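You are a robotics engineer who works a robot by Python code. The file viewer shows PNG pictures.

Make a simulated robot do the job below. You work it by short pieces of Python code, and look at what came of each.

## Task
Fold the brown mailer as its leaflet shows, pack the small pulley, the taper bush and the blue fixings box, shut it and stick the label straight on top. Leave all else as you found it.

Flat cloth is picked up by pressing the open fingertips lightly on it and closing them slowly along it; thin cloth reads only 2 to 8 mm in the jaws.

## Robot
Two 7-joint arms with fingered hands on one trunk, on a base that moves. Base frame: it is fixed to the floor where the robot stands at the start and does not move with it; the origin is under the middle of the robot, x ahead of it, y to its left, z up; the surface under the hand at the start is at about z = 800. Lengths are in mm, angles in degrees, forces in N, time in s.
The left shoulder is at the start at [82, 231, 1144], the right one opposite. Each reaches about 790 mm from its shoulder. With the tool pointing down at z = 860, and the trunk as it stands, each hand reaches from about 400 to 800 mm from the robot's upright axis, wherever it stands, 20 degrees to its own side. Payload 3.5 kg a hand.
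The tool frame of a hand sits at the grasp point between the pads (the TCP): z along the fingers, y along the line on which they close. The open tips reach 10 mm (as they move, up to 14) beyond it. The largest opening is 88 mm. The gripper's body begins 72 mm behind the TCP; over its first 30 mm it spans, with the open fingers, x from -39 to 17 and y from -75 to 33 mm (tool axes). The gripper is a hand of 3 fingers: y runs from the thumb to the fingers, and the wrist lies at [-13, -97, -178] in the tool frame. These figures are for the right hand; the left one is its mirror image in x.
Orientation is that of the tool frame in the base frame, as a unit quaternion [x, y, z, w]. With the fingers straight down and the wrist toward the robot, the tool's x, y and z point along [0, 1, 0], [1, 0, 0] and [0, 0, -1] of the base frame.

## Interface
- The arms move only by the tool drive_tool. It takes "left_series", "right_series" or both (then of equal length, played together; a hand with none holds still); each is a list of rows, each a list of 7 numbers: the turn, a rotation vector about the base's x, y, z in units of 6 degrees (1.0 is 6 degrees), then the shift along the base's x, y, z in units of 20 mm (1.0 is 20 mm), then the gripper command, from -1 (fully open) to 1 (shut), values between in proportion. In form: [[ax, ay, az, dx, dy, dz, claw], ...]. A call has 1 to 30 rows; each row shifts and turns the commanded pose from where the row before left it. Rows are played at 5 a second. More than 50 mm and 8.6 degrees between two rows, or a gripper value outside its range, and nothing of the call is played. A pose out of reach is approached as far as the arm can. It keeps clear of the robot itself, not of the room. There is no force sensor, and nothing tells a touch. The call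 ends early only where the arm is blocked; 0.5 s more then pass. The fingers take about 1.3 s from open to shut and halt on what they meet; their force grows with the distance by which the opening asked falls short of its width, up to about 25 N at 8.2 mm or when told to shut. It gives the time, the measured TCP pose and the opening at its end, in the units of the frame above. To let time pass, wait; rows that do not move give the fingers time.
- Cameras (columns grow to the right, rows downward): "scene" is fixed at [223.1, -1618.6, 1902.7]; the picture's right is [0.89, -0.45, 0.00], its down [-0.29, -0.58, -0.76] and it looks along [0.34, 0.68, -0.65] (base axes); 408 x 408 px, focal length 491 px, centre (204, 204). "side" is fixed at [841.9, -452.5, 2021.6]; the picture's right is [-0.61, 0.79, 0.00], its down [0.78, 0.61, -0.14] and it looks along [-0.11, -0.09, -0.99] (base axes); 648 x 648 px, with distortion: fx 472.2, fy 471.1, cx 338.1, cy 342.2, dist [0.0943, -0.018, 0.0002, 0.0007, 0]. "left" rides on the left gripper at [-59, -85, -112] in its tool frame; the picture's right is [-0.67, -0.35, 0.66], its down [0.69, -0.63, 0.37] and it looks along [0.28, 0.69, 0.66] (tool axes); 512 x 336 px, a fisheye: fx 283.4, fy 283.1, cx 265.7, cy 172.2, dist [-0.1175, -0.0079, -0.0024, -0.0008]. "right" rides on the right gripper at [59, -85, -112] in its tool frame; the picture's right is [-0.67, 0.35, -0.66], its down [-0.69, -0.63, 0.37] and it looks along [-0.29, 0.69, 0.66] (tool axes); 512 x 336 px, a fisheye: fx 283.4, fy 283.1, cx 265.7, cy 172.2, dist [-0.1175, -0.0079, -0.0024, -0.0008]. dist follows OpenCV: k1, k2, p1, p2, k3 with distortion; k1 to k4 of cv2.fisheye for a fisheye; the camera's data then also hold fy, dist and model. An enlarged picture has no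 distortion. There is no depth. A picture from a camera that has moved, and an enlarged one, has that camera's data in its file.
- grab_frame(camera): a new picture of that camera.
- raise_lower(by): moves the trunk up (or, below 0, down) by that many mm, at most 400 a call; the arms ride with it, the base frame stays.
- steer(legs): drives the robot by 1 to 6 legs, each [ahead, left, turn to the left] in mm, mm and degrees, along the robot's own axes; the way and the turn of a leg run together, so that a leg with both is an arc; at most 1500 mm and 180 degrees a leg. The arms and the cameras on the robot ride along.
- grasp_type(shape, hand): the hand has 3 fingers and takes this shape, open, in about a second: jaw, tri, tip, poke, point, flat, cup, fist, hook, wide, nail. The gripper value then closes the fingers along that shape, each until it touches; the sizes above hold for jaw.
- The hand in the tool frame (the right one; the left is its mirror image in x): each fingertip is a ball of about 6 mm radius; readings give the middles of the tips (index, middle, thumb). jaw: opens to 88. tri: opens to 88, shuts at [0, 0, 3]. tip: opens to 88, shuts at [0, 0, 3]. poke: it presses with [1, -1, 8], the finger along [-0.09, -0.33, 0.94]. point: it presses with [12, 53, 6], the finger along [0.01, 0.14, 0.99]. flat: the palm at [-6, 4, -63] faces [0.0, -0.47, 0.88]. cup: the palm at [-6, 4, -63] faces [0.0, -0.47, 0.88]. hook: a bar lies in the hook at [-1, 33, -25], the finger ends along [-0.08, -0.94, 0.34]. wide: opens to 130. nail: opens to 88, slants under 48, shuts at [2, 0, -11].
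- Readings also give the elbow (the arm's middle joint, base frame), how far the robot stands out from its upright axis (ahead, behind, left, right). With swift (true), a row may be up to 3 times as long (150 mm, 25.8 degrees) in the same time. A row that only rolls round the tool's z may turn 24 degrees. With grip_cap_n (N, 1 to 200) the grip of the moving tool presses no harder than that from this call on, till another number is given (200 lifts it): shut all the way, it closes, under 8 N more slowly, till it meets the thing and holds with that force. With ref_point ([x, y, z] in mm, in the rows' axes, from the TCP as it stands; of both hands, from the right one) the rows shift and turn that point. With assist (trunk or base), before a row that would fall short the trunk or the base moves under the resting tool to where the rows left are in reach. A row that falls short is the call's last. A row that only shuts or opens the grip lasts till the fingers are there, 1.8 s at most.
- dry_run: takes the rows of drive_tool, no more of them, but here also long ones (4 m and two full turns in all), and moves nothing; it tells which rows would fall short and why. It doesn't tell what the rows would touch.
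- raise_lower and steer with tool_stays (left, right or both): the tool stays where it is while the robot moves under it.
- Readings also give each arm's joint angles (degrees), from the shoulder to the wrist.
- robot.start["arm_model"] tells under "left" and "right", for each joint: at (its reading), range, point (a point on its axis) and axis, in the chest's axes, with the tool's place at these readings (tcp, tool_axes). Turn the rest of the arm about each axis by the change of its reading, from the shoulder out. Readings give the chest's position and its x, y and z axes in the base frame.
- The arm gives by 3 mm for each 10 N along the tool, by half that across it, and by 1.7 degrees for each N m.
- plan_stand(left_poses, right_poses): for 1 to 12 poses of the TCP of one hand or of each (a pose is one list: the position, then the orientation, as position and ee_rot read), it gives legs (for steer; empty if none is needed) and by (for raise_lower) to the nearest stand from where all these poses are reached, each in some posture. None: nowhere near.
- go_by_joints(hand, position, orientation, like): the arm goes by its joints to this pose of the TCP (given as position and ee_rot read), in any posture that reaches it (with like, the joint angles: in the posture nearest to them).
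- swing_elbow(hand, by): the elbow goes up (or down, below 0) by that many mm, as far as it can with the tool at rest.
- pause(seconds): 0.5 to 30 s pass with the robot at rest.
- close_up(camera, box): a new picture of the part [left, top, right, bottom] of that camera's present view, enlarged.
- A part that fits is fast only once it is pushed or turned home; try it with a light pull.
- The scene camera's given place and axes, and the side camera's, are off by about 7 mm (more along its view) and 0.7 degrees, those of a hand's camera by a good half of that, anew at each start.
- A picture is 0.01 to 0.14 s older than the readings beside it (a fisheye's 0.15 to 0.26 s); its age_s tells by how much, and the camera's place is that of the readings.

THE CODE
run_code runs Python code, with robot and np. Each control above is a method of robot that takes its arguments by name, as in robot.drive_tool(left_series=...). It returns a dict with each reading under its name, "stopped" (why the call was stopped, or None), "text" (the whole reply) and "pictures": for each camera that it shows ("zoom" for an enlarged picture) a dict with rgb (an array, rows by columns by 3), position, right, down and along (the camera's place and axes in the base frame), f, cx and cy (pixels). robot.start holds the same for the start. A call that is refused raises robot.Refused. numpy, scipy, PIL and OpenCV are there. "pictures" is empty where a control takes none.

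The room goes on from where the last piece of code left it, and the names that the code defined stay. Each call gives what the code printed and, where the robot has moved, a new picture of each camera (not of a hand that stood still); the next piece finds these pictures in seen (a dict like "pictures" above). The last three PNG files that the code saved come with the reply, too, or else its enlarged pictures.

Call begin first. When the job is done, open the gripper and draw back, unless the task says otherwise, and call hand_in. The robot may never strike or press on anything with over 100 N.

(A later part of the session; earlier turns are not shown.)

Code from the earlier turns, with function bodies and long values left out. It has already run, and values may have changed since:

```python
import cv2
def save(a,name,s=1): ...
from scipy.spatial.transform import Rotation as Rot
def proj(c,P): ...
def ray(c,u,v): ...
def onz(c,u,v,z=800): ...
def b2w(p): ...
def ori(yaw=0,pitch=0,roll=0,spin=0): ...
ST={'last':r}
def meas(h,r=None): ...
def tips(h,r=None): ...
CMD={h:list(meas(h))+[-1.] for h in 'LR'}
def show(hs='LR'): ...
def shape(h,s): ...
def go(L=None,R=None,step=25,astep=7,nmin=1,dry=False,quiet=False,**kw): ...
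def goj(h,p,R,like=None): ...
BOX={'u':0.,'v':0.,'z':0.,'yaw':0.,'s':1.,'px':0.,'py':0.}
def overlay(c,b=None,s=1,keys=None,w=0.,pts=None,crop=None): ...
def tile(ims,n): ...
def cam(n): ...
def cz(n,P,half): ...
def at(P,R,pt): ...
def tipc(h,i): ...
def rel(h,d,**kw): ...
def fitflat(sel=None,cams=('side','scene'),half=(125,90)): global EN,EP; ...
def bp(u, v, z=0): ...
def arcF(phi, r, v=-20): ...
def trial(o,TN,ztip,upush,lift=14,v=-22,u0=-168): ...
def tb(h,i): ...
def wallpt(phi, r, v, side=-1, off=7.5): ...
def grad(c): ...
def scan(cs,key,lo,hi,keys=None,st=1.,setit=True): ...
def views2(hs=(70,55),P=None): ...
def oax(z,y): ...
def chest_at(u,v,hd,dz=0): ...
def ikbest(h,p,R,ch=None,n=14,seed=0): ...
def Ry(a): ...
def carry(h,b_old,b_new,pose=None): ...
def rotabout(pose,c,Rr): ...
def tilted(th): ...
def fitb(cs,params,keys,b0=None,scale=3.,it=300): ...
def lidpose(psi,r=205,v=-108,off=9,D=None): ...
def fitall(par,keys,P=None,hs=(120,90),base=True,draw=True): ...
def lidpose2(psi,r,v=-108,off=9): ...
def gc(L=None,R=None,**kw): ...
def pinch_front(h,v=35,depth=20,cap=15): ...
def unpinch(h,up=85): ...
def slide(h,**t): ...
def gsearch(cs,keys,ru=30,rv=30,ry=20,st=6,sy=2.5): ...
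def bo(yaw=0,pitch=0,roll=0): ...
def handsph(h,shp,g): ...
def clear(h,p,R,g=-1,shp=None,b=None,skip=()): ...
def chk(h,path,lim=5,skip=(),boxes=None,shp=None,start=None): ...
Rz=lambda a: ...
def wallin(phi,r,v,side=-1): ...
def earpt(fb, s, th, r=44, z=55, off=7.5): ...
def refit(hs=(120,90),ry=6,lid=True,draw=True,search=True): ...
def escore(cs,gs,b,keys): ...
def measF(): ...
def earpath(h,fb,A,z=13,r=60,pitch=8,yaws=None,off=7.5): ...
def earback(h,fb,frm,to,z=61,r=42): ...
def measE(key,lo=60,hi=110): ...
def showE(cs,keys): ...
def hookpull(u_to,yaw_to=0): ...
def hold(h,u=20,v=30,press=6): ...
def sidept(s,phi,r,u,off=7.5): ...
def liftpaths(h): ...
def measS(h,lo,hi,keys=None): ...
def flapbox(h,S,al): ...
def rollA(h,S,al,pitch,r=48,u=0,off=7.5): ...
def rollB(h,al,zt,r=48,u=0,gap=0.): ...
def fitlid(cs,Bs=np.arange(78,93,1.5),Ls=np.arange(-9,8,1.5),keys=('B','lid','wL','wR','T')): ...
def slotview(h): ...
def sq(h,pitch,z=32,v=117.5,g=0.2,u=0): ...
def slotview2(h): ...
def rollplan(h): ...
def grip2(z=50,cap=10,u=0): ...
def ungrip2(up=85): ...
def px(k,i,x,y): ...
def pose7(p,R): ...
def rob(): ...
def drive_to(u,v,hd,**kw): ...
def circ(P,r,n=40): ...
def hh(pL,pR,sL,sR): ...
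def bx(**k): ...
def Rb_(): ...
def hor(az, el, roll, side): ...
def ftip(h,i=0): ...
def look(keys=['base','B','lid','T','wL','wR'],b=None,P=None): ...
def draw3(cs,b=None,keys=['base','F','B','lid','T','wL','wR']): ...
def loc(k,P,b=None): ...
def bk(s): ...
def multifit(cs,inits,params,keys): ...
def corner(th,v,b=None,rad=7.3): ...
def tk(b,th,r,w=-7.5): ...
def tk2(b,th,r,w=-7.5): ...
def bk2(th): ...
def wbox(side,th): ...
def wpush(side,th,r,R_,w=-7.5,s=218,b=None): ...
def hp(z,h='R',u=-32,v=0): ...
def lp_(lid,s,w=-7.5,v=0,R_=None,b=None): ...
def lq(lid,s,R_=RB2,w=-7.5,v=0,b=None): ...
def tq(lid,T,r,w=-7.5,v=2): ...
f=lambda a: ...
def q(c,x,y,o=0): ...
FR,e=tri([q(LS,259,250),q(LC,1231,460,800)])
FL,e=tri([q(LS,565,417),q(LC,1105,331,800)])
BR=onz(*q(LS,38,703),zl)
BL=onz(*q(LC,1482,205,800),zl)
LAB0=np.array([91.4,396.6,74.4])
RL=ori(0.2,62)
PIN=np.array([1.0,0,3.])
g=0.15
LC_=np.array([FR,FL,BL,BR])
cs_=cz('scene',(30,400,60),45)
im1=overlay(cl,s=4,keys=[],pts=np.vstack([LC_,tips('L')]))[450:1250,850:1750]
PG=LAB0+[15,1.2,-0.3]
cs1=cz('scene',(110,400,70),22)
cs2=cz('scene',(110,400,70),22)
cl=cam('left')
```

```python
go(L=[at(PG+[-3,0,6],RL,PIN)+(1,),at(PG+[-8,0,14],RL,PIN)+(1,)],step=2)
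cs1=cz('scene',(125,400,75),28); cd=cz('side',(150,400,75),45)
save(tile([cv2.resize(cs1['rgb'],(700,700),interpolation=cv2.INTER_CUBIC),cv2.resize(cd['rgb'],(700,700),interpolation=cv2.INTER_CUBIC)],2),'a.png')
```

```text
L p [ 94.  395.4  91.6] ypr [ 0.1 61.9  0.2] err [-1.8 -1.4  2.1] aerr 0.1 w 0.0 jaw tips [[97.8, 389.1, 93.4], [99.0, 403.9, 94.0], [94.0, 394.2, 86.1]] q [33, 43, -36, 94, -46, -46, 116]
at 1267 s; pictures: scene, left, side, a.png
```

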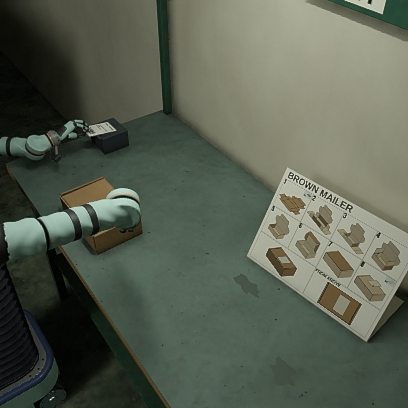

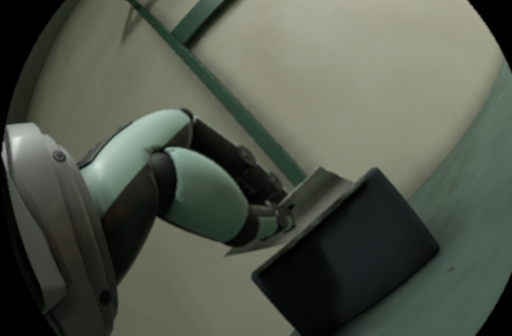

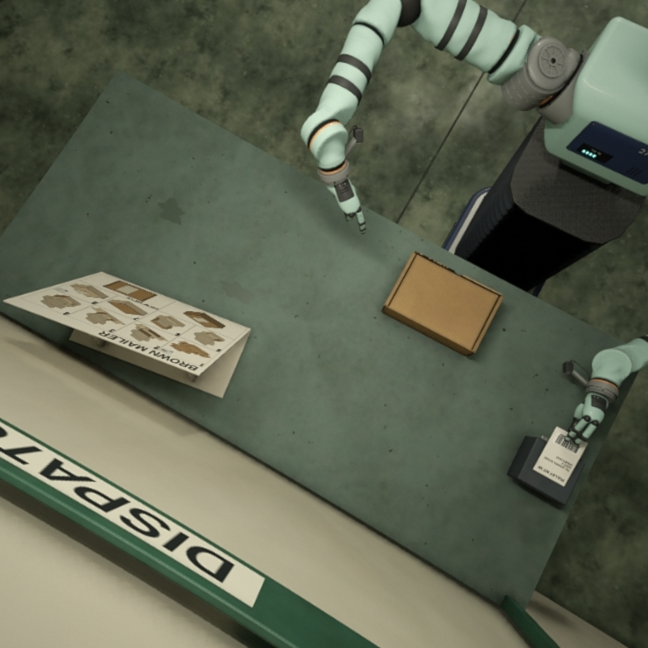

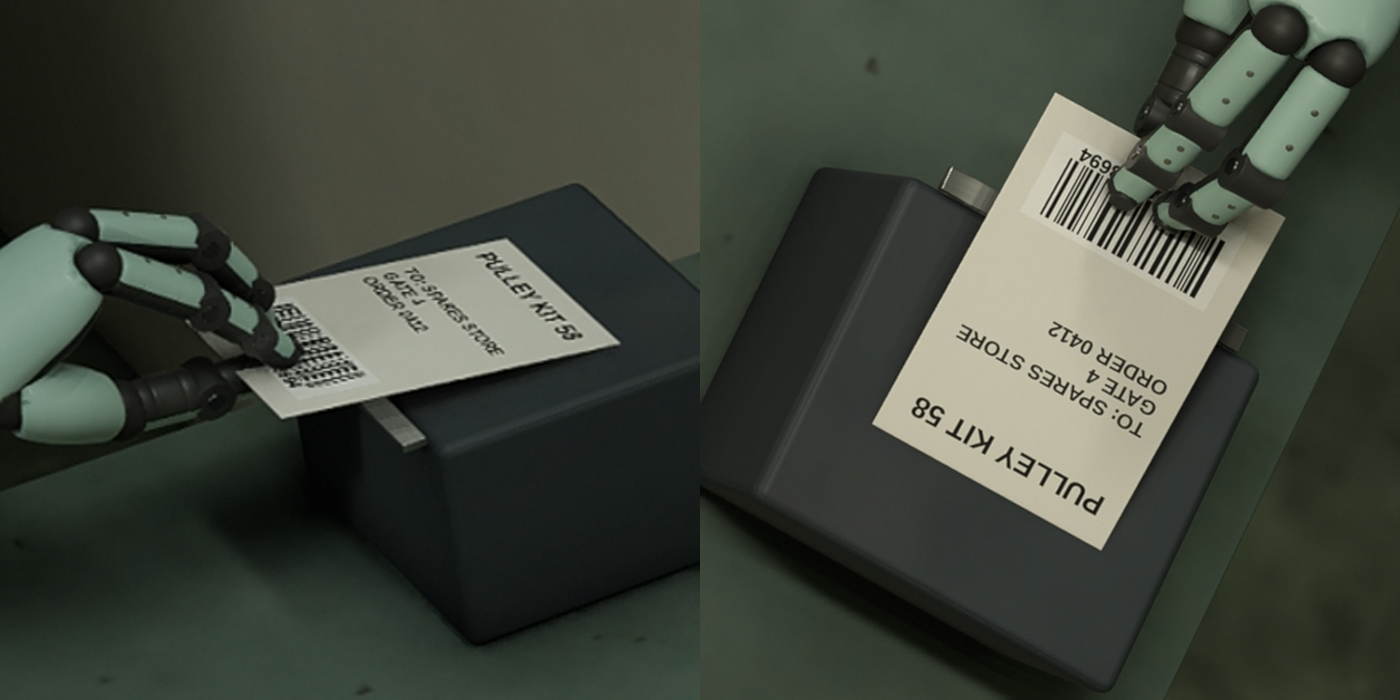

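```python
go(L=[at(PG+[-20,0,40],RL,PIN)+(1,),at(PG+[-45,0,55],RL,PIN)+(1,)],step=6)
cs1=cz('scene',(95,400,115),26); cd=cz('side',(100,400,115),45)
save(tile([cv2.resize(cs1['rgb'],(800,800),interpolation=cv2.INTER_CUBIC),cv2.resize(cd['rgb'],(800,800),interpolation=cv2.INTER_CUBIC)],2),'a.png')
```

```text
L p [ 58.1 395.3 131.7] ypr [-0.2 61.8  0.4] err [-0.7 -1.5  1.2] aerr 0.3 w 0.0 jaw tips [[62.5, 389.2, 133.1], [62.5, 404.9, 133.7], [57.6, 395.6, 126.6]] q [30, 49, -34, 108, -34, -52, 107]
at 1270 s; pictures: scene, left, side, a.png
```

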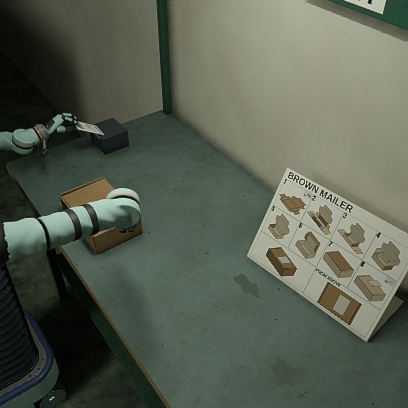

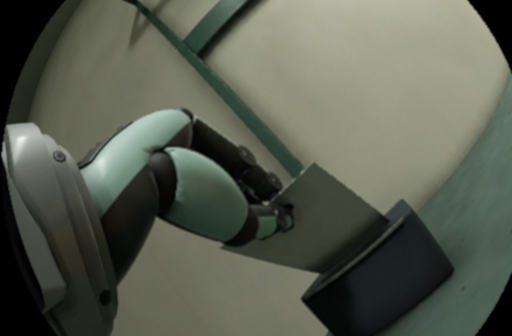

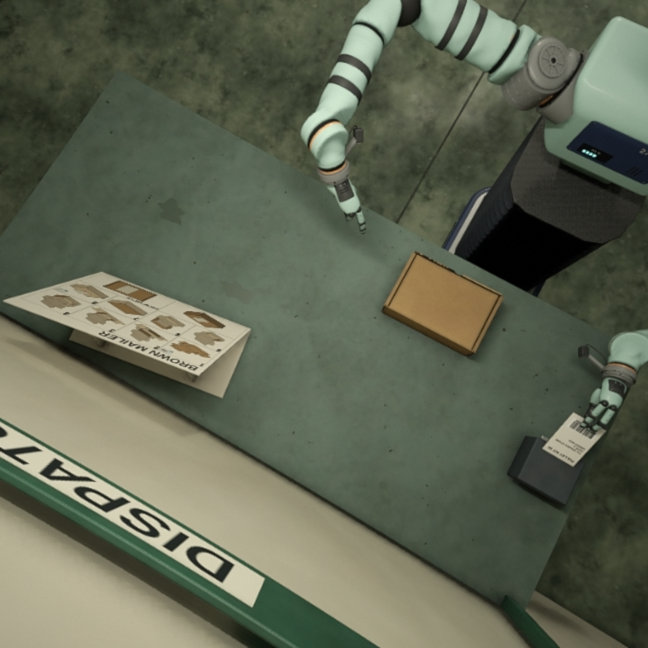

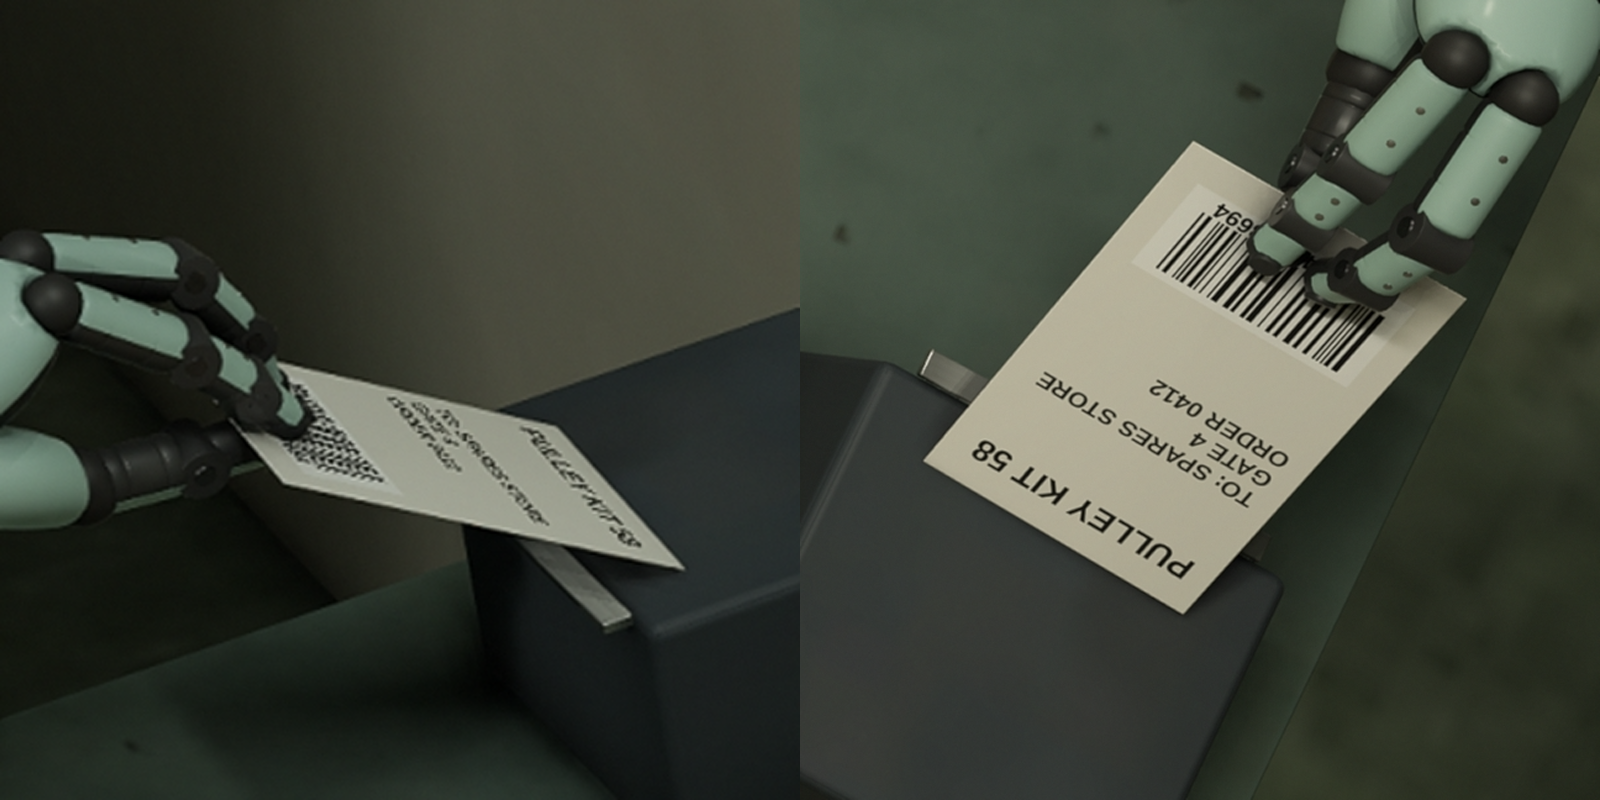

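```python
LM=np.array([[-56.5,-37.65,0],[-56.5,37.65,0],[56.5,37.65,0],[56.5,-37.65,0]]) # FR,FL,BL,BR
from scipy.optimize import least_squares
def labfit(obs,x0):
    def res(x):
        P=Rot.from_euler('ZYX',x[3:],degrees=True).apply(LM)+x[:3]; o=[]
        for i,(c,u,v) in obs:
            d=ray(c,u,v); o+=list(np.cross(P[i]-np.asarray(c['position']),d))
        return o
    s=least_squares(res,x0); print('label',s.x.round(1),'rms',round(float(np.sqrt(np.mean(s.fun**2))),2)); return s.x
def labpts(x): return Rot.from_euler('ZYX',x[3:],degrees=True).apply(LM)+x[:3]
x=labfit([(0,q(cs1,285,484)),(3,q(cs1,685,570)),(2,q(cs1,556,426)),(0,q(cd,1193,141,800)),(1,q(cd,1467,298,800)),(2,q(cd,1185,614,800)),(3,q(cd,923,461,800))],[95,397,105,0,30,0])
print(labpts(x).round(1)); Rl_=Rot.from_euler('ZYX',x[3:],degrees=True); print('tips in label',Rl_.inv().apply(tips('L')-x[:3]).round(1))
PP=PG+[-40,0,60]
go(L=[at(PP,ori(0.2,70),PIN)+(1,),at(PP+[0,0,12],ori(0.2,78),PIN)+(1,)],step=5,astep=2)
cs1=cz('scene',(105,400,125),26); cd=cz('side',(110,400,125),45)
save(tile([cv2.resize(cs1['rgb'],(800,800),interpolation=cv2.INTER_CUBIC),cv2.resize(cd['rgb'],(800,800),interpolation=cv2.INTER_CUBIC)],2),'a.png')
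```

```text
label [ 95.8 395.8 105.1  -0.6  31.7   2.4] rms 0.52
[[ 46.4 358.7 133.4]
 [ 48.9 433.9 136.1]
 [145.1 432.8  76.8]
 [142.6 357.6  74.1]]
tips in label [[-42.9  -6.7   6.6]
 [-43.4   9.    6.4]
 [-43.7  -0.7  -1.7]]
L p [ 63.9 395.1 146.4] ypr [-0.4 77.9  0.6] err [ 0.4 -1.7 -0.3] aerr 0.1 w 0.0 jaw tips [[67.7, 389.0, 148.9], [67.6, 404.7, 149.5], [64.9, 395.4, 141.4]] q [28, 42, -32, 99, -68, -51, 131]
at 1272 s; pictures: scene, left, side, a.png
```

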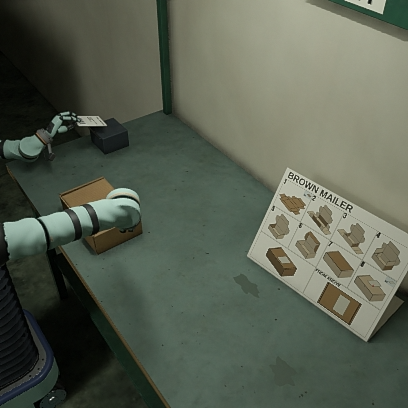

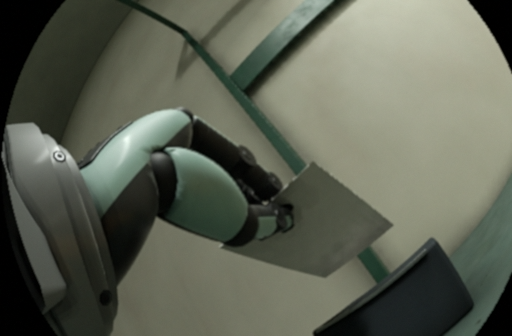

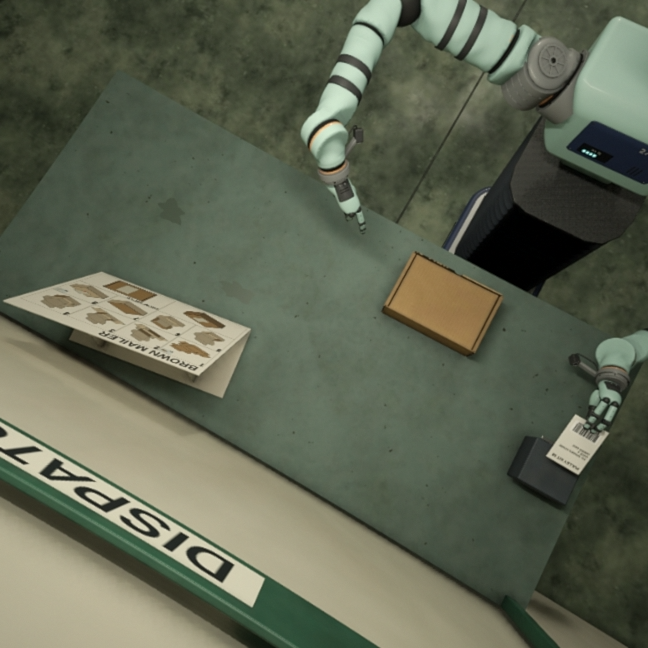

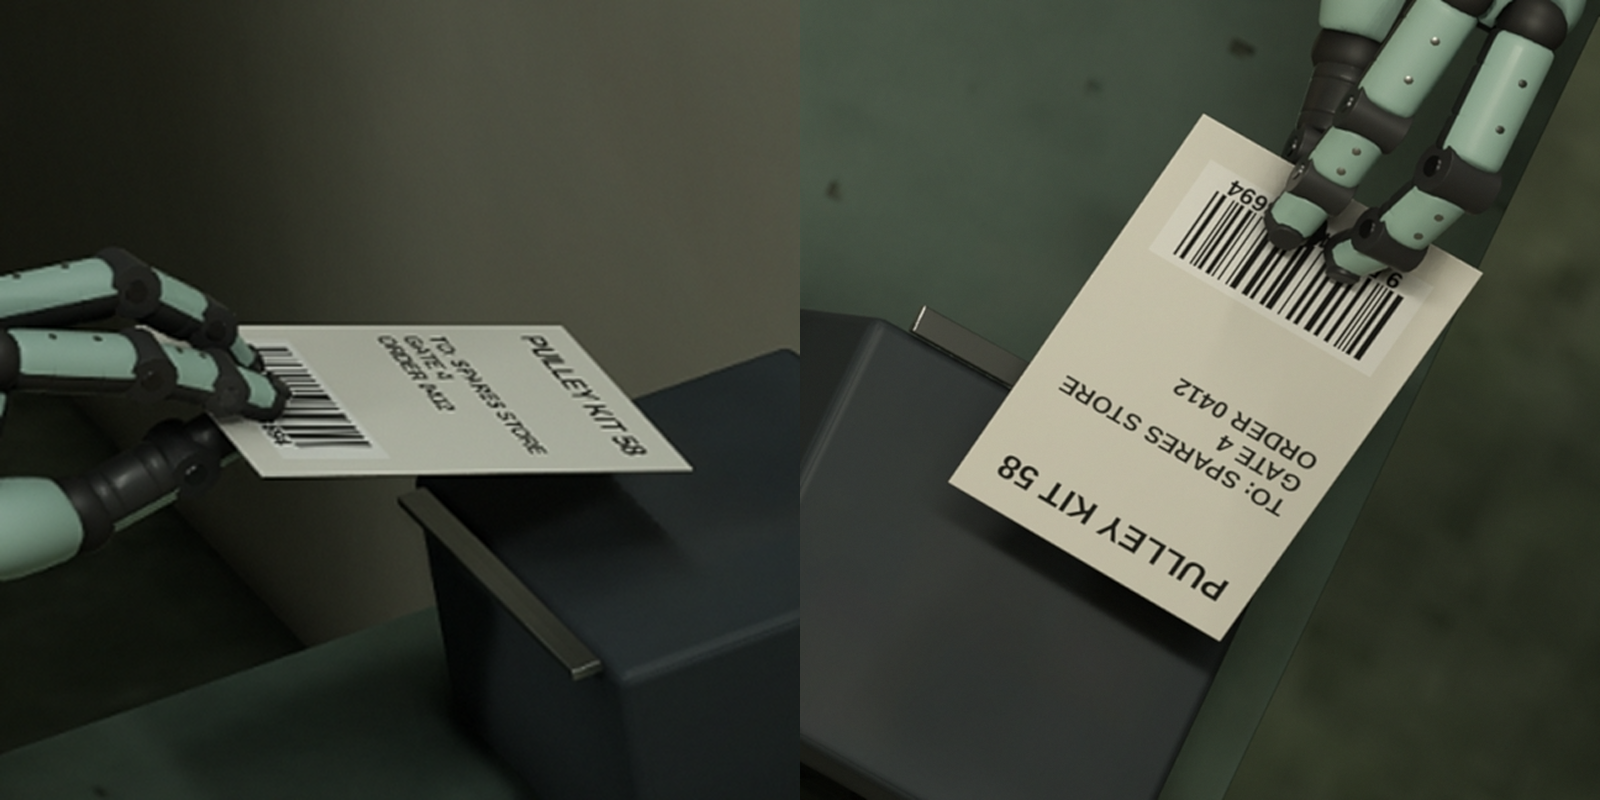

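```python
x=labfit([(0,q(cs1,261,477)),(3,q(cs1,693,470)),(2,q(cs1,563,326)),(0,q(cd,1204,114,800)),(1,q(cd,1483,272,800)),(2,q(cd,1221,641,800)),(3,q(cd,948,482,800))],[105,397,130,0,16,0])
def inhand(x):
    p,R_=meas('L')[:2]; Rl_=Rot.from_euler('ZYX',x[3:],degrees=True)
    print('tips in label',Rl_.inv().apply(tips('L')-x[:3]).round(1).tolist())
    return R_.inv().apply(x[:3]-p),R_.inv()*Rl_
LH=inhand(x); print(LH[0],LH[1].as_matrix().round(3))
c0=cam('left'); ST['last']=robot.pause(seconds=6); c1=cam('left'); show('L')
save(tile([overlay(c0,s=3,keys=[],pts=labpts(x))[350:950,550:1350],overlay(c1,s=3,keys=[],pts=labpts(x))[350:950,550:1350]],2),'a.png')
```

```text
label [105.8 395.7 130.4  -1.   18.4   3. ] rms 0.57
tips in label [[-41.8, -7.1, 6.0], [-42.4, 8.6, 5.5], [-42.3, -1.2, -2.5]]
[ 0.5 -6.8 44.3] [[-0.   1.  -0.1]
 [-0.1  0.1  1. ]
 [ 1.   0.   0.1]]
L p [ 63.8 395.1 146.6] ypr [-0.7 77.9  0.9] err [ 0.3 -1.7 -0.1] aerr 0.2 w 0.0 jaw tips [[67.8, 391.1, 149.3], [66.5, 404.8, 149.6], [65.1, 395.7, 141.4]] q [28, 43, -32, 99, -68, -51, 131]
at 1278 s; pictures: scene, side, a.png
```

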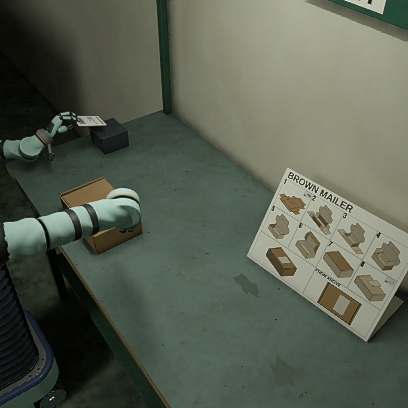

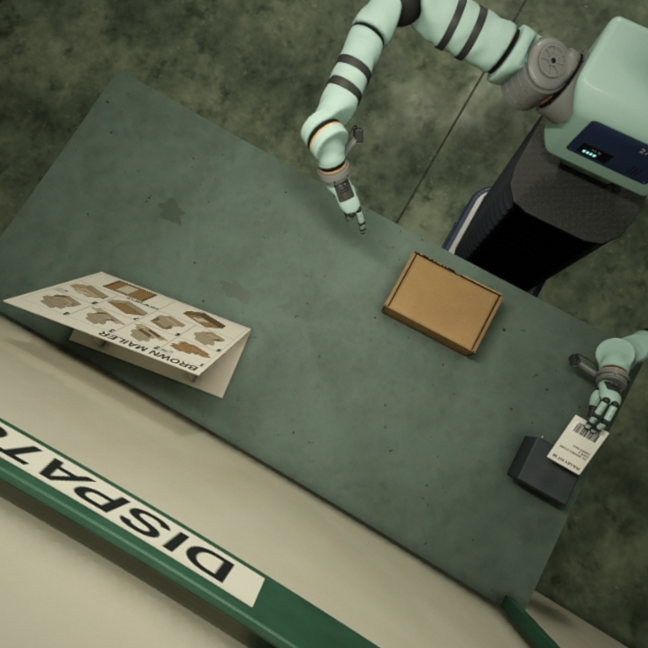

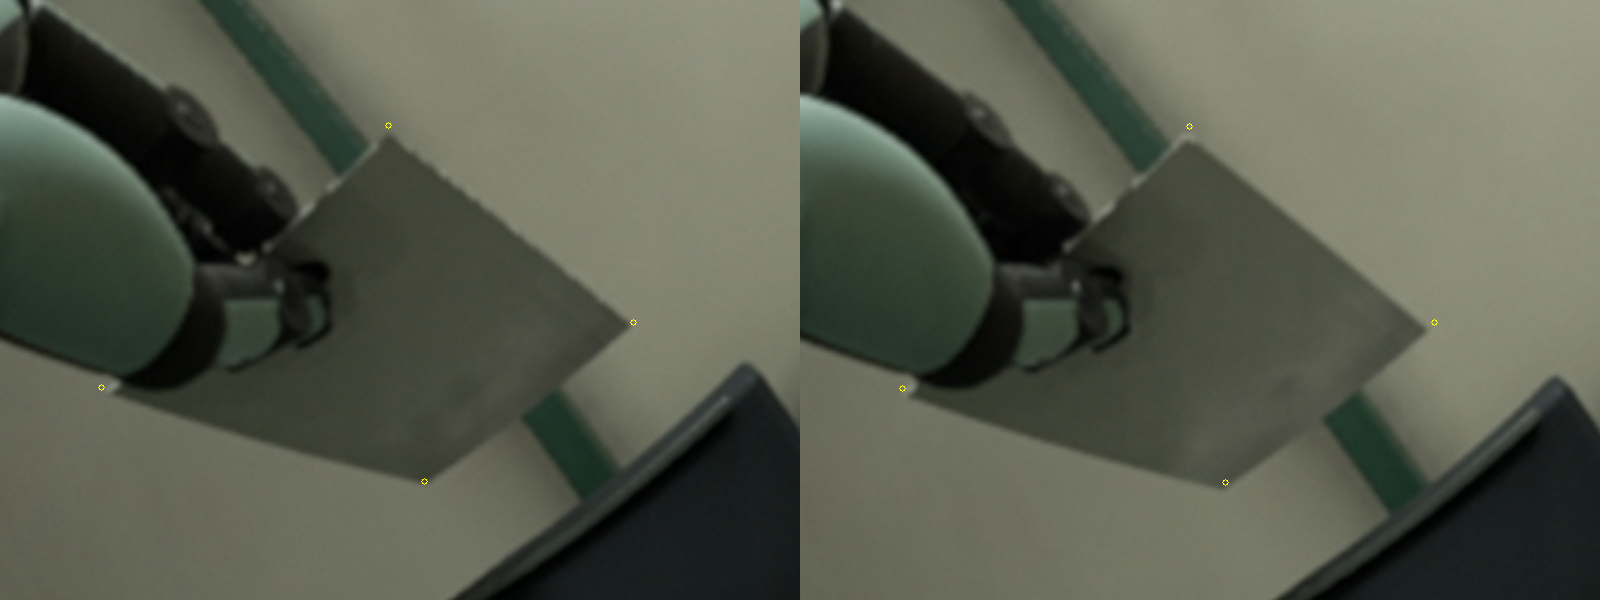

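```python
RC=ori(0.2,74)
gc(L=[at(np.array([50,390,205.]),RC,PIN)+(1,)],step=10,astep=2)
drive_to(-625,-50,0); CMD['L'][2]=1; show('L')
goj('R',np.array([-100,-380,200.]),ori(35,0),like=[55,90,-45,110,105,-60,25])
shape('R','poke')
cl=cam('left'); p,R_=meas('L')[:2]
save(overlay(cl,s=3,keys=[],pts=p+R_.apply(LH[0]+LH[1].apply(LM)))[350:950,550:1350],'a.png')
```

```text
L p [ 46.2 386.8 207.6] ypr [-0.2 74.5  0.3] err [-1.  -2.1  1.8] aerr 0.5 w 0.0 jaw tips [[50.3, 382.9, 210.1], [49.0, 396.5, 210.5], [47.2, 387.5, 202.3]] q [29, 47, -29, 113, -44, -52, 110]
robot at [-619.2  -49.6] 0.20000000000000107 None []
L p [-17.1 185.8 207.8] ypr [-0.8 73.9  0.8] err [0. 0. 0.] aerr 0.0 w 0.0 jaw tips [[-13.0, 181.8, 210.2], [-14.2, 195.5, 210.6], [-17.0, 185.4, 201.9]] q [29, 47, -29, 113, -43, -52, 109]
R p [-100.5 -380.1  199.9] ypr [34.7 -0.3  0.1] err [-0.5 -0.1 -0.1] aerr 0.4 w 80.6 point tips [[-64.7, -341.7, 199.2], [-100.9, -390.0, 248.2], [-87.6, -352.9, 222.5]] q [54, 87, -34, 104, 116, -71, 16]
at 1287 s; pictures: scene, right, left, side, a.png
```

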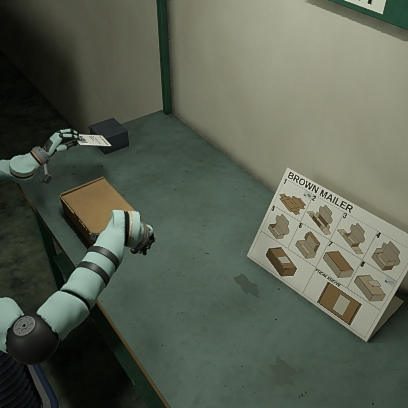

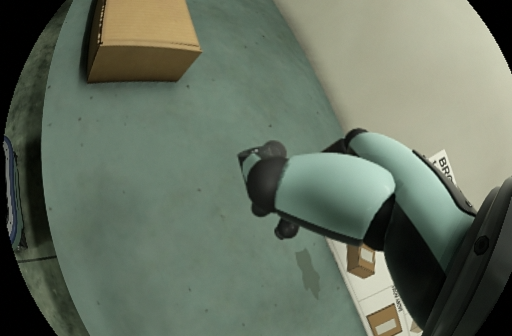

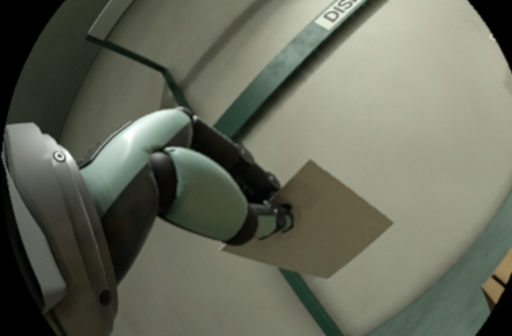

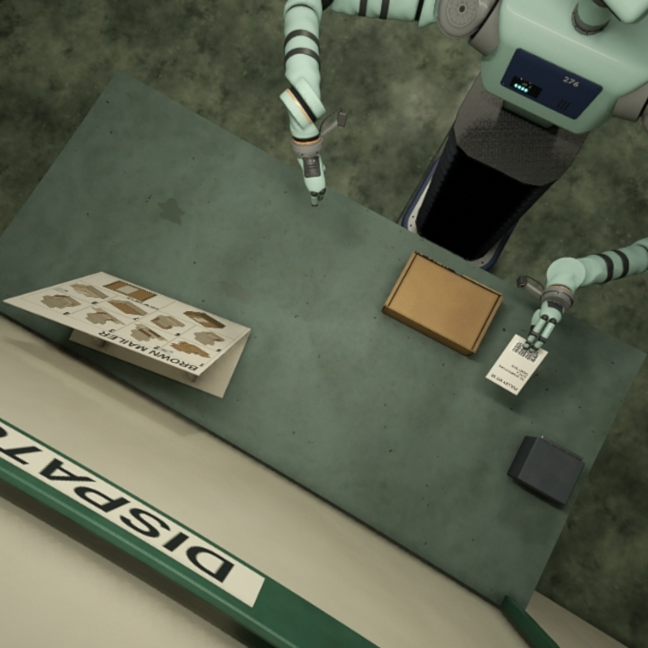

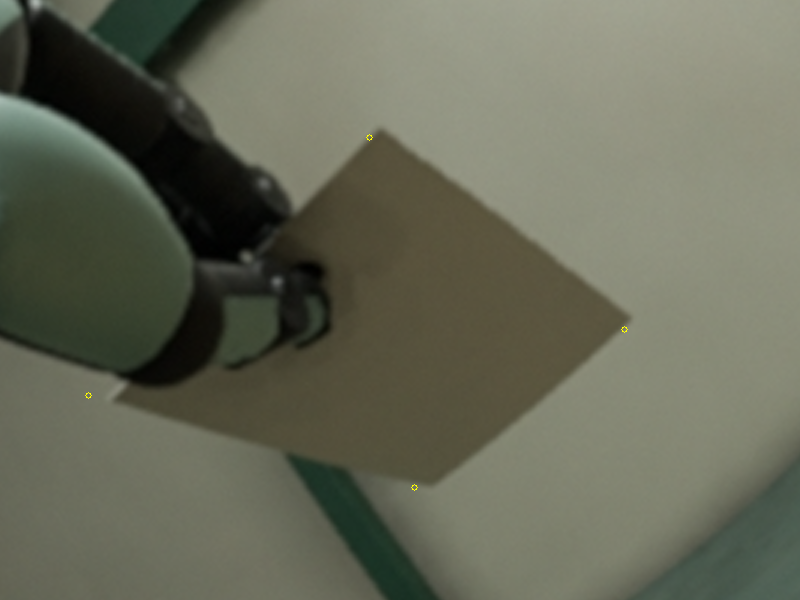

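```python
RC=ori(BOX['yaw']+1.0,74,0)
path=[at(bp(-35,-20,195),RC,PIN)+(1,),at(bp(-35,-20,134),RC,PIN)+(1,)]
chk('L',path,lim=20); gc(L=path,step=12,astep=2)
cd=cz('side',bp(0,0,90),62); cs1=cz('scene',bp(0,-10,90),42)
save(tile([cv2.resize(cs1['rgb'],(900,900),interpolation=cv2.INTER_CUBIC),cv2.resize(cd['rgb'],(900,900),interpolation=cv2.INTER_CUBIC)],2),'a.png')
```

```text
near L {}
L p [-99.2 -24.2 133.9] ypr [ 1.9 74.1  0.1] err [-1.   2.4 -0.9] aerr 0.1 w 0.0 jaw tips [[-95.4, -29.1, 136.5], [-96.7, -14.4, 136.7], [-97.8, -24.2, 129.3]] q [30, 15, -52, 105, -61, -75, 106]
at 1293 s; pictures: scene, left, side, a.png
```

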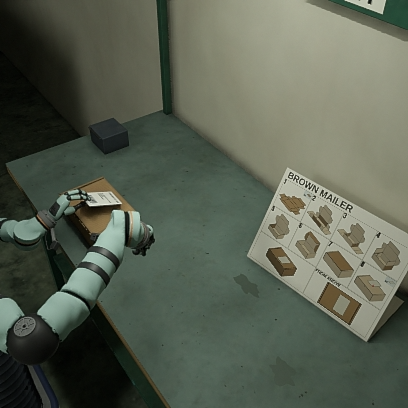

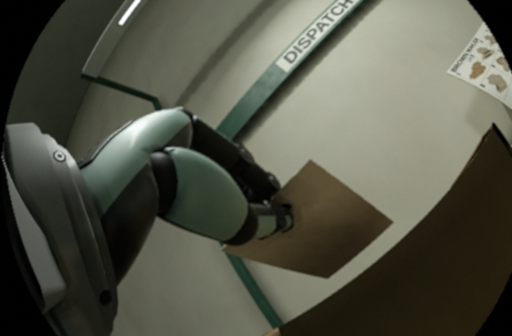

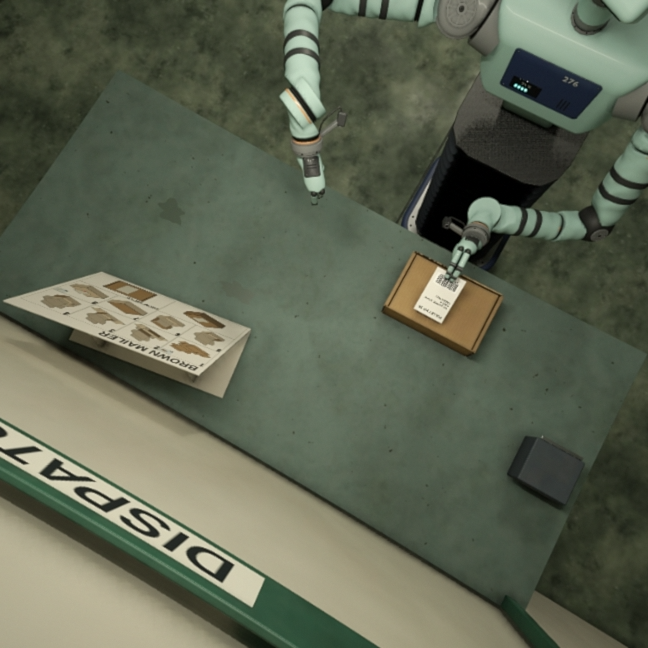

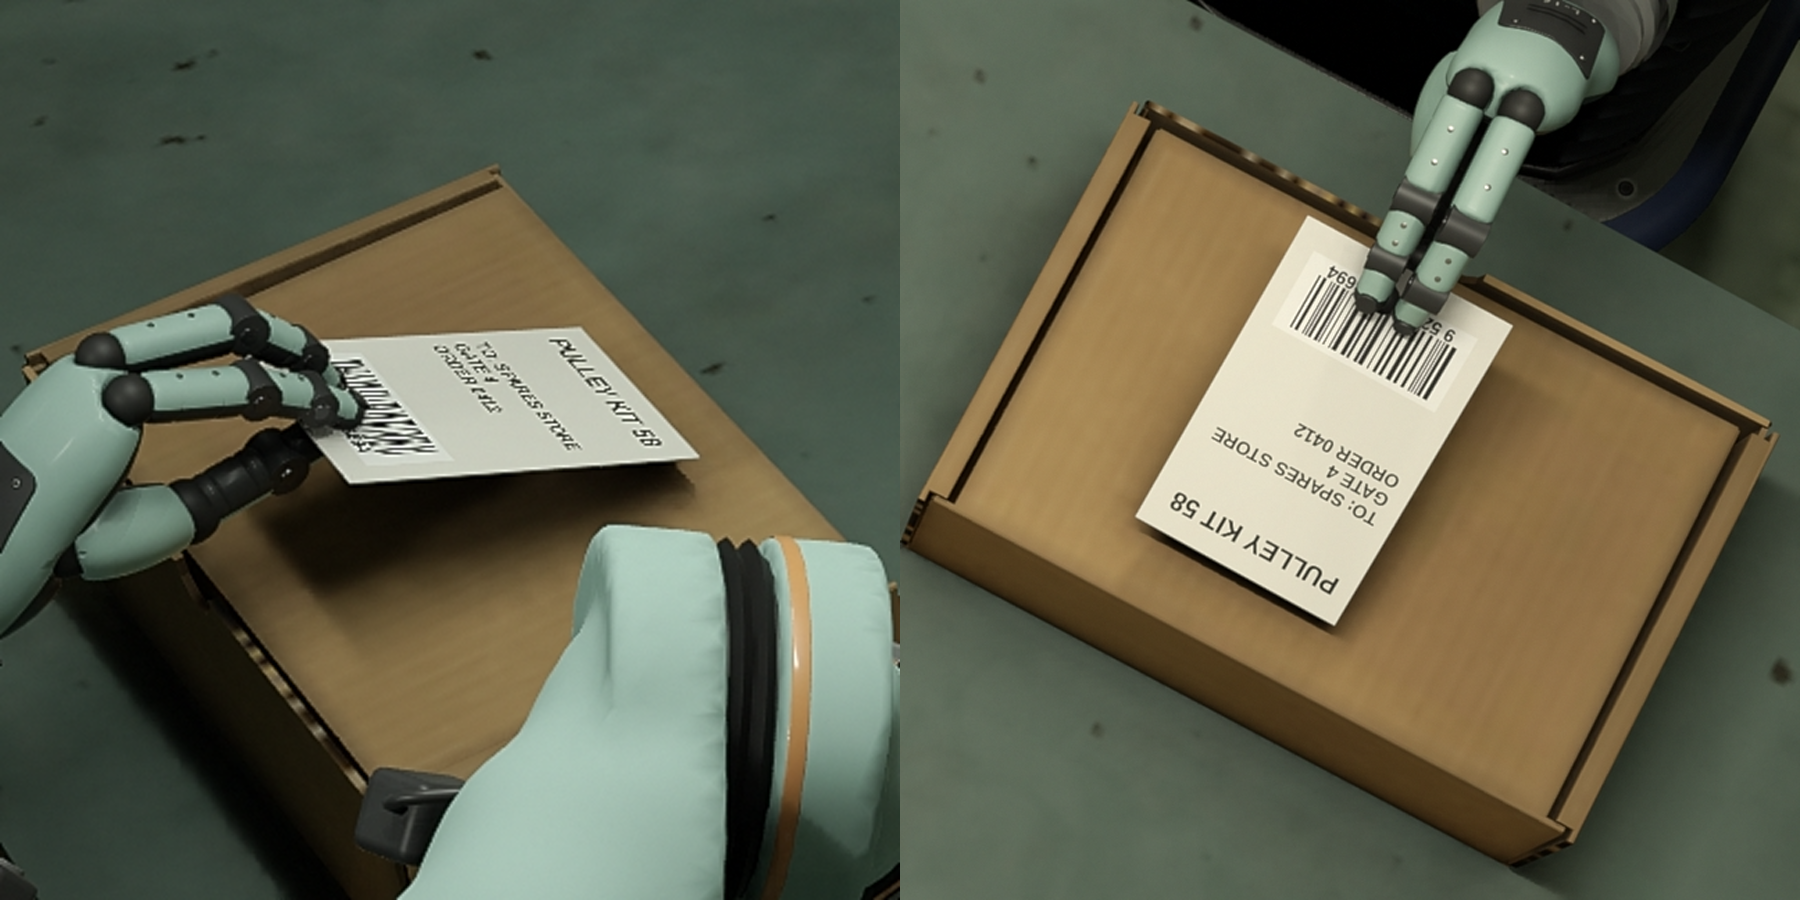

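```python
def q9(c,x,y,o=0): s=c['rgb'].shape[0]/900; return (c,(x-o+0.5)*s-0.5,(y+0.5)*s-0.5)
x=labfit([(0,q9(cs1,351,484)),(3,q9(cs1,699,458)),(2,q9(cs1,581,327)),(0,q9(cd,1307,216,900)),(1,q9(cd,1513,324,900)),(2,q9(cd,1335,625,900)),(3,q9(cd,1135,516,900))],[-60,-25,115,0,22,0])
LH=inhand(x)
# box corners at the rim (outer corners of side walls), side camera
cb=np.array([onz(*q9(cd,*p_,900),80) for p_ in [(1134,104),(1779,435),(1573,843),(919,496)]])
print(cb.round(1),'centre',cb.mean(0).round(1))
print('az',[round(float(np.degrees(np.arctan2(*(a-b)[1::-1]))),2) for a,b in ((cb[3],cb[0]),(cb[2],cb[1]),(cb[1],cb[0]),(cb[2],cb[3]))])
print({k:round(BOX[k],1) for k in ('u','v','yaw','lid','B','F')})
print('label in box',np.array([loc('base',P)+[0,0,1.5] for P in labpts(x)]).round(1))
```

```text
label [-56.8 -21.9 114.5  -0.2  22.2  -0.3] rms 0.34
tips in label [[-44.1, -7.3, 5.7], [-45.4, 7.3, 5.5], [-43.6, -2.4, -1.8]]
[[-136.8 -128.1   80. ]
 [-140.7  119.1   80. ]
 [  18.9  121.3   80. ]
 [  21.6 -126.8   80. ]] centre [-59.3  -3.6  80. ]
az [0.45, 0.8, 90.9, 90.63]
{'u': -60.8, 'v': -5.0, 'yaw': 1.0, 'lid': 91.3, 'B': 89.8, 'F': 89.5}
label in box [[-49.2 -53.5 135.8]
 [-47.8  21.7 135.5]
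 [ 56.6  19.6  92.8]
 [ 55.3 -55.6  93.2]]
at 1293 s; pictures: none, as the robot has not moved
```

```python
BOX.update(u=-60.,v=-4.3,yaw=0.75)
FE=labpts(x)[2:].mean(0); tgt=bp(56.5,-20,79.9); print(FE,tgt)
p0,R0_=CMD['L'][0].copy(),CMD['L'][1]
dR=Rot.from_euler('z',0.75,degrees=True)*Rot.from_euler('y',-6,degrees=True)*Rot.from_euler('z',0.2,degrees=True)
R1=dR*R0_; p1=tgt+dR.apply(p0-FE)
path=[(p1+[0,0,12],R1,1),(p1+[0,0,4],R1,1)]
chk('L',path+[(p1,R1,1)],lim=20); gc(L=path,step=3,astep=1.5)
gc(R=(np.array([-100,-470,200.]),ori(30,0),-1),quiet=True)
def labshot():
    cd=cz('side',bp(0,0,90),62); cs1=cz('scene',bp(0,-10,90),42); return cd,cs1
def corners(c,x0):
    # bright label corners near the predicted ones
    g_=c['rgb'].astype(float); m=((g_[...,2]>0.72*g_[...,0])&(g_.mean(2)>135)&(g_[...,0]>0.93*g_[...,1])).astype(np.uint8)
    uv=proj(c,labpts(x0)); roi=np.zeros_like(m); cv2.fillPoly(roi,[np.round(uv.mean(0)+(uv-uv.mean(0))*1.25).astype(np.int32)],1)
    ys,xs=np.nonzero(m&roi); Q=np.c_[xs,ys].astype(float); out=[]
    for i in range(4):
        a=uv[i]-uv[i-1]; b=uv[i]-uv[(i+1)%4]; d=a/np.linalg.norm(a)+b/np.linalg.norm(b); d/=np.linalg.norm(d)
        out.append(Q[np.argmax(Q@d)]+0.6*d)
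    return np.array(out)
def pred():
    p,R_=meas('L')[:2]; return np.r_[p+R_.apply(LH[0]),(R_*LH[1]).as_euler('ZYX',degrees=True)]
def labmeas(x0,sc=(0,2,3),sd=(0,1,2,3)):
    cd,cs1=labshot(); a=corners(cd,x0); b=corners(cs1,x0)
    x=labfit([(i,(cd,*a[i])) for i in sd]+[(i,(cs1,*b[i])) for i in sc],x0)
    print('label in box',np.array([loc('base',P)+[0,0,1.5] for P in labpts(x)]).round(1).tolist(),'yaw vs box',round(x[3]-BOX['yaw'],2))
    save(tile([overlay(cs1,s=900/408,keys=[],pts=labpts(x)),overlay(cd,s=900/648,keys=[],pts=labpts(x))],2),'a.png'); return x
x=labmeas(pred())
```

```text
[ -4.5 -22.1  93.1] [ -3.2 -23.6  79.9]
near L {'th1/F': (5, 2), 'th1/lid': (8, 2), 'th1/T': (9, 2), 'th2/F': (10, 2), 'th2/lid': (13, 2), 'th2/T': (13, 2), 'thtip/lid': (18, 2)}
L p [-101.7  -27.   114.8] ypr [ 4.5 79.9 -1.9] err [-0.9  2.8 -0.8] aerr 0.3 w 0.0 jaw tips [[-98.1, -31.8, 117.8], [-99.6, -17.2, 117.8], [-99.8, -26.9, 110.4]] q [30, 14, -54, 97, -71, -78, 118]
label [-59.8 -22.5 100.7  -1.6  15.   -3. ] rms 3.0
label in box [[-55.5, -53.5, 117.1], [-53.4, 21.6, 113.2], [55.5, 17.1, 84.0], [53.4, -57.9, 87.8]] yaw vs box -2.34
at 1296 s; pictures: scene, right, left, side, a.png
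```

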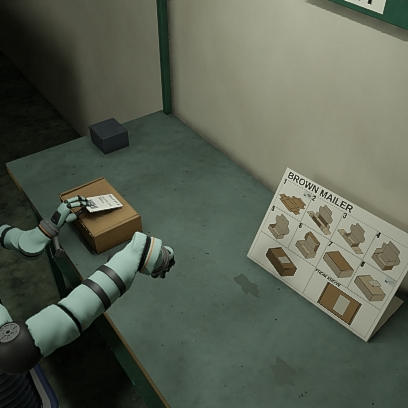

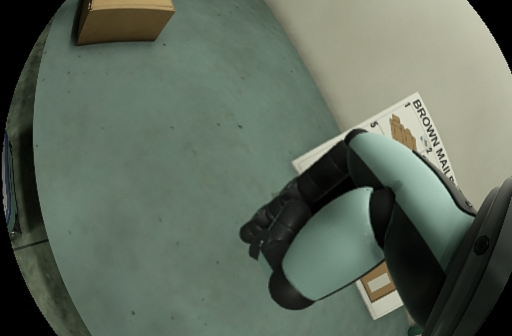

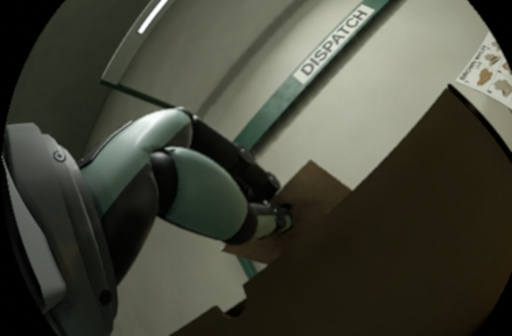

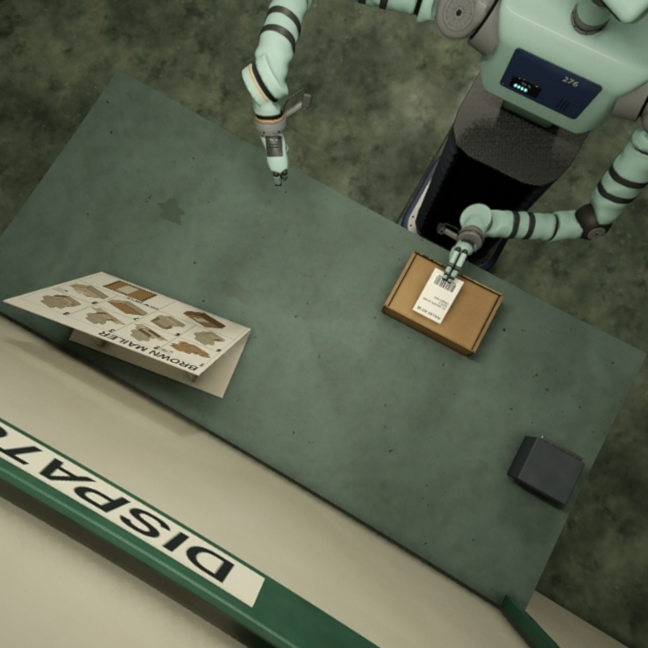

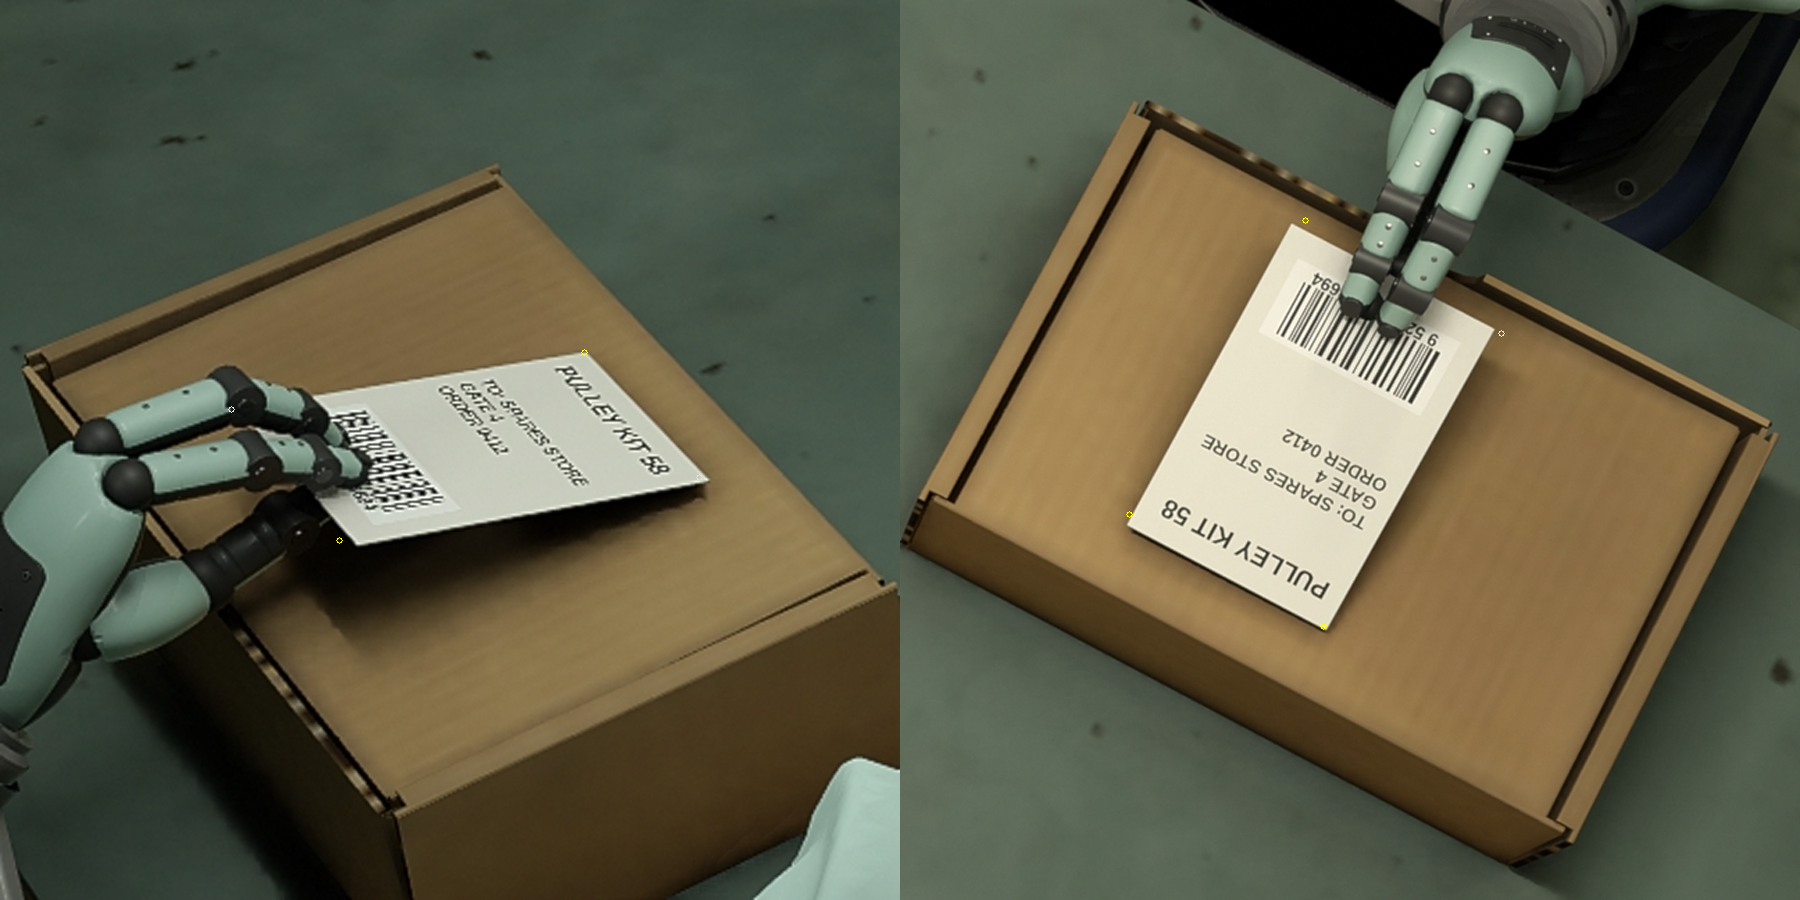

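```python
def man(sc,sd,x0):
    x=labfit([(i,q9(cs1,*p_)) for i,p_ in sc.items()]+[(i,q9(cd,*p_,900)) for i,p_ in sd.items()],x0)
    print('label in box',np.array([loc('base',P)+[0,0,1.5] for P in labpts(x)]).round(1).tolist(),'yaw vs box',round(x[3]-BOX['yaw'],2)); return x
x=man({0:(357,546),3:(710,482),2:(587,350)},{0:(1292,224),1:(1496,328),2:(1328,630),3:(1127,526)},pred()); LH=inhand(x)
def shot():
    a,b=labshot(); save(tile([cv2.resize(b['rgb'],(900,900),interpolation=cv2.INTER_CUBIC),cv2.resize(a['rgb'],(900,900),interpolation=cv2.INTER_CUBIC)],2),'a.png')
```

```text
label [-57.7 -23.4 100.    0.8  16.6   0.5] rms 0.45
label in box [[-52.1, -56.7, 115.7], [-51.9, 18.5, 116.2], [56.2, 18.5, 84.1], [56.1, -56.6, 83.5]] yaw vs box 0.03
tips in label [[-44.2, -7.6, 4.9], [-45.4, 7.1, 4.5], [-43.7, -2.7, -2.7]]
at 1296 s; pictures: none, as the robot has not moved
```

```python
p0,R0_=CMD['L'][0].copy(),CMD['L'][1]; pin0=p0+R0_.apply(PIN)+[0.2,-0.8,-4]
def lay(tilt,dp):
    a,b=np.radians([16.6,tilt]); d=Rb_().apply([-100.5*(np.cos(b)-np.cos(a)),0,100.5*(np.sin(b)-np.sin(a))])
    R_=Rot.from_rotvec(np.radians(dp)*Rb_().apply([0,1,0]))*R0_
    return at(pin0+d,R_,PIN)+(1,)
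path=[lay(16.6,0),lay(14.5,5),lay(12,12)]
chk('L',path,lim=10); gc(L=path,step=2,astep=1.5); shot()
```

```text
near L {'th1/F': (5, 0), 'th2/F': (10, 0), 'th1/lid': (8, 0), 'th1/T': (8, 0)}
L p [-103.6  -28.4  103.6] ypr [ 2.7 68.  -0.1] err [-1.2  2.1 -0.7] aerr 0.4 w 0.0 jaw tips [[-99.5, -33.2, 105.8], [-100.9, -18.6, 106.1], [-103.4, -28.3, 97.7]] q [27, 13, -51, 104, -58, -74, 104]
at 1299 s; pictures: scene, left, side, a.png
```

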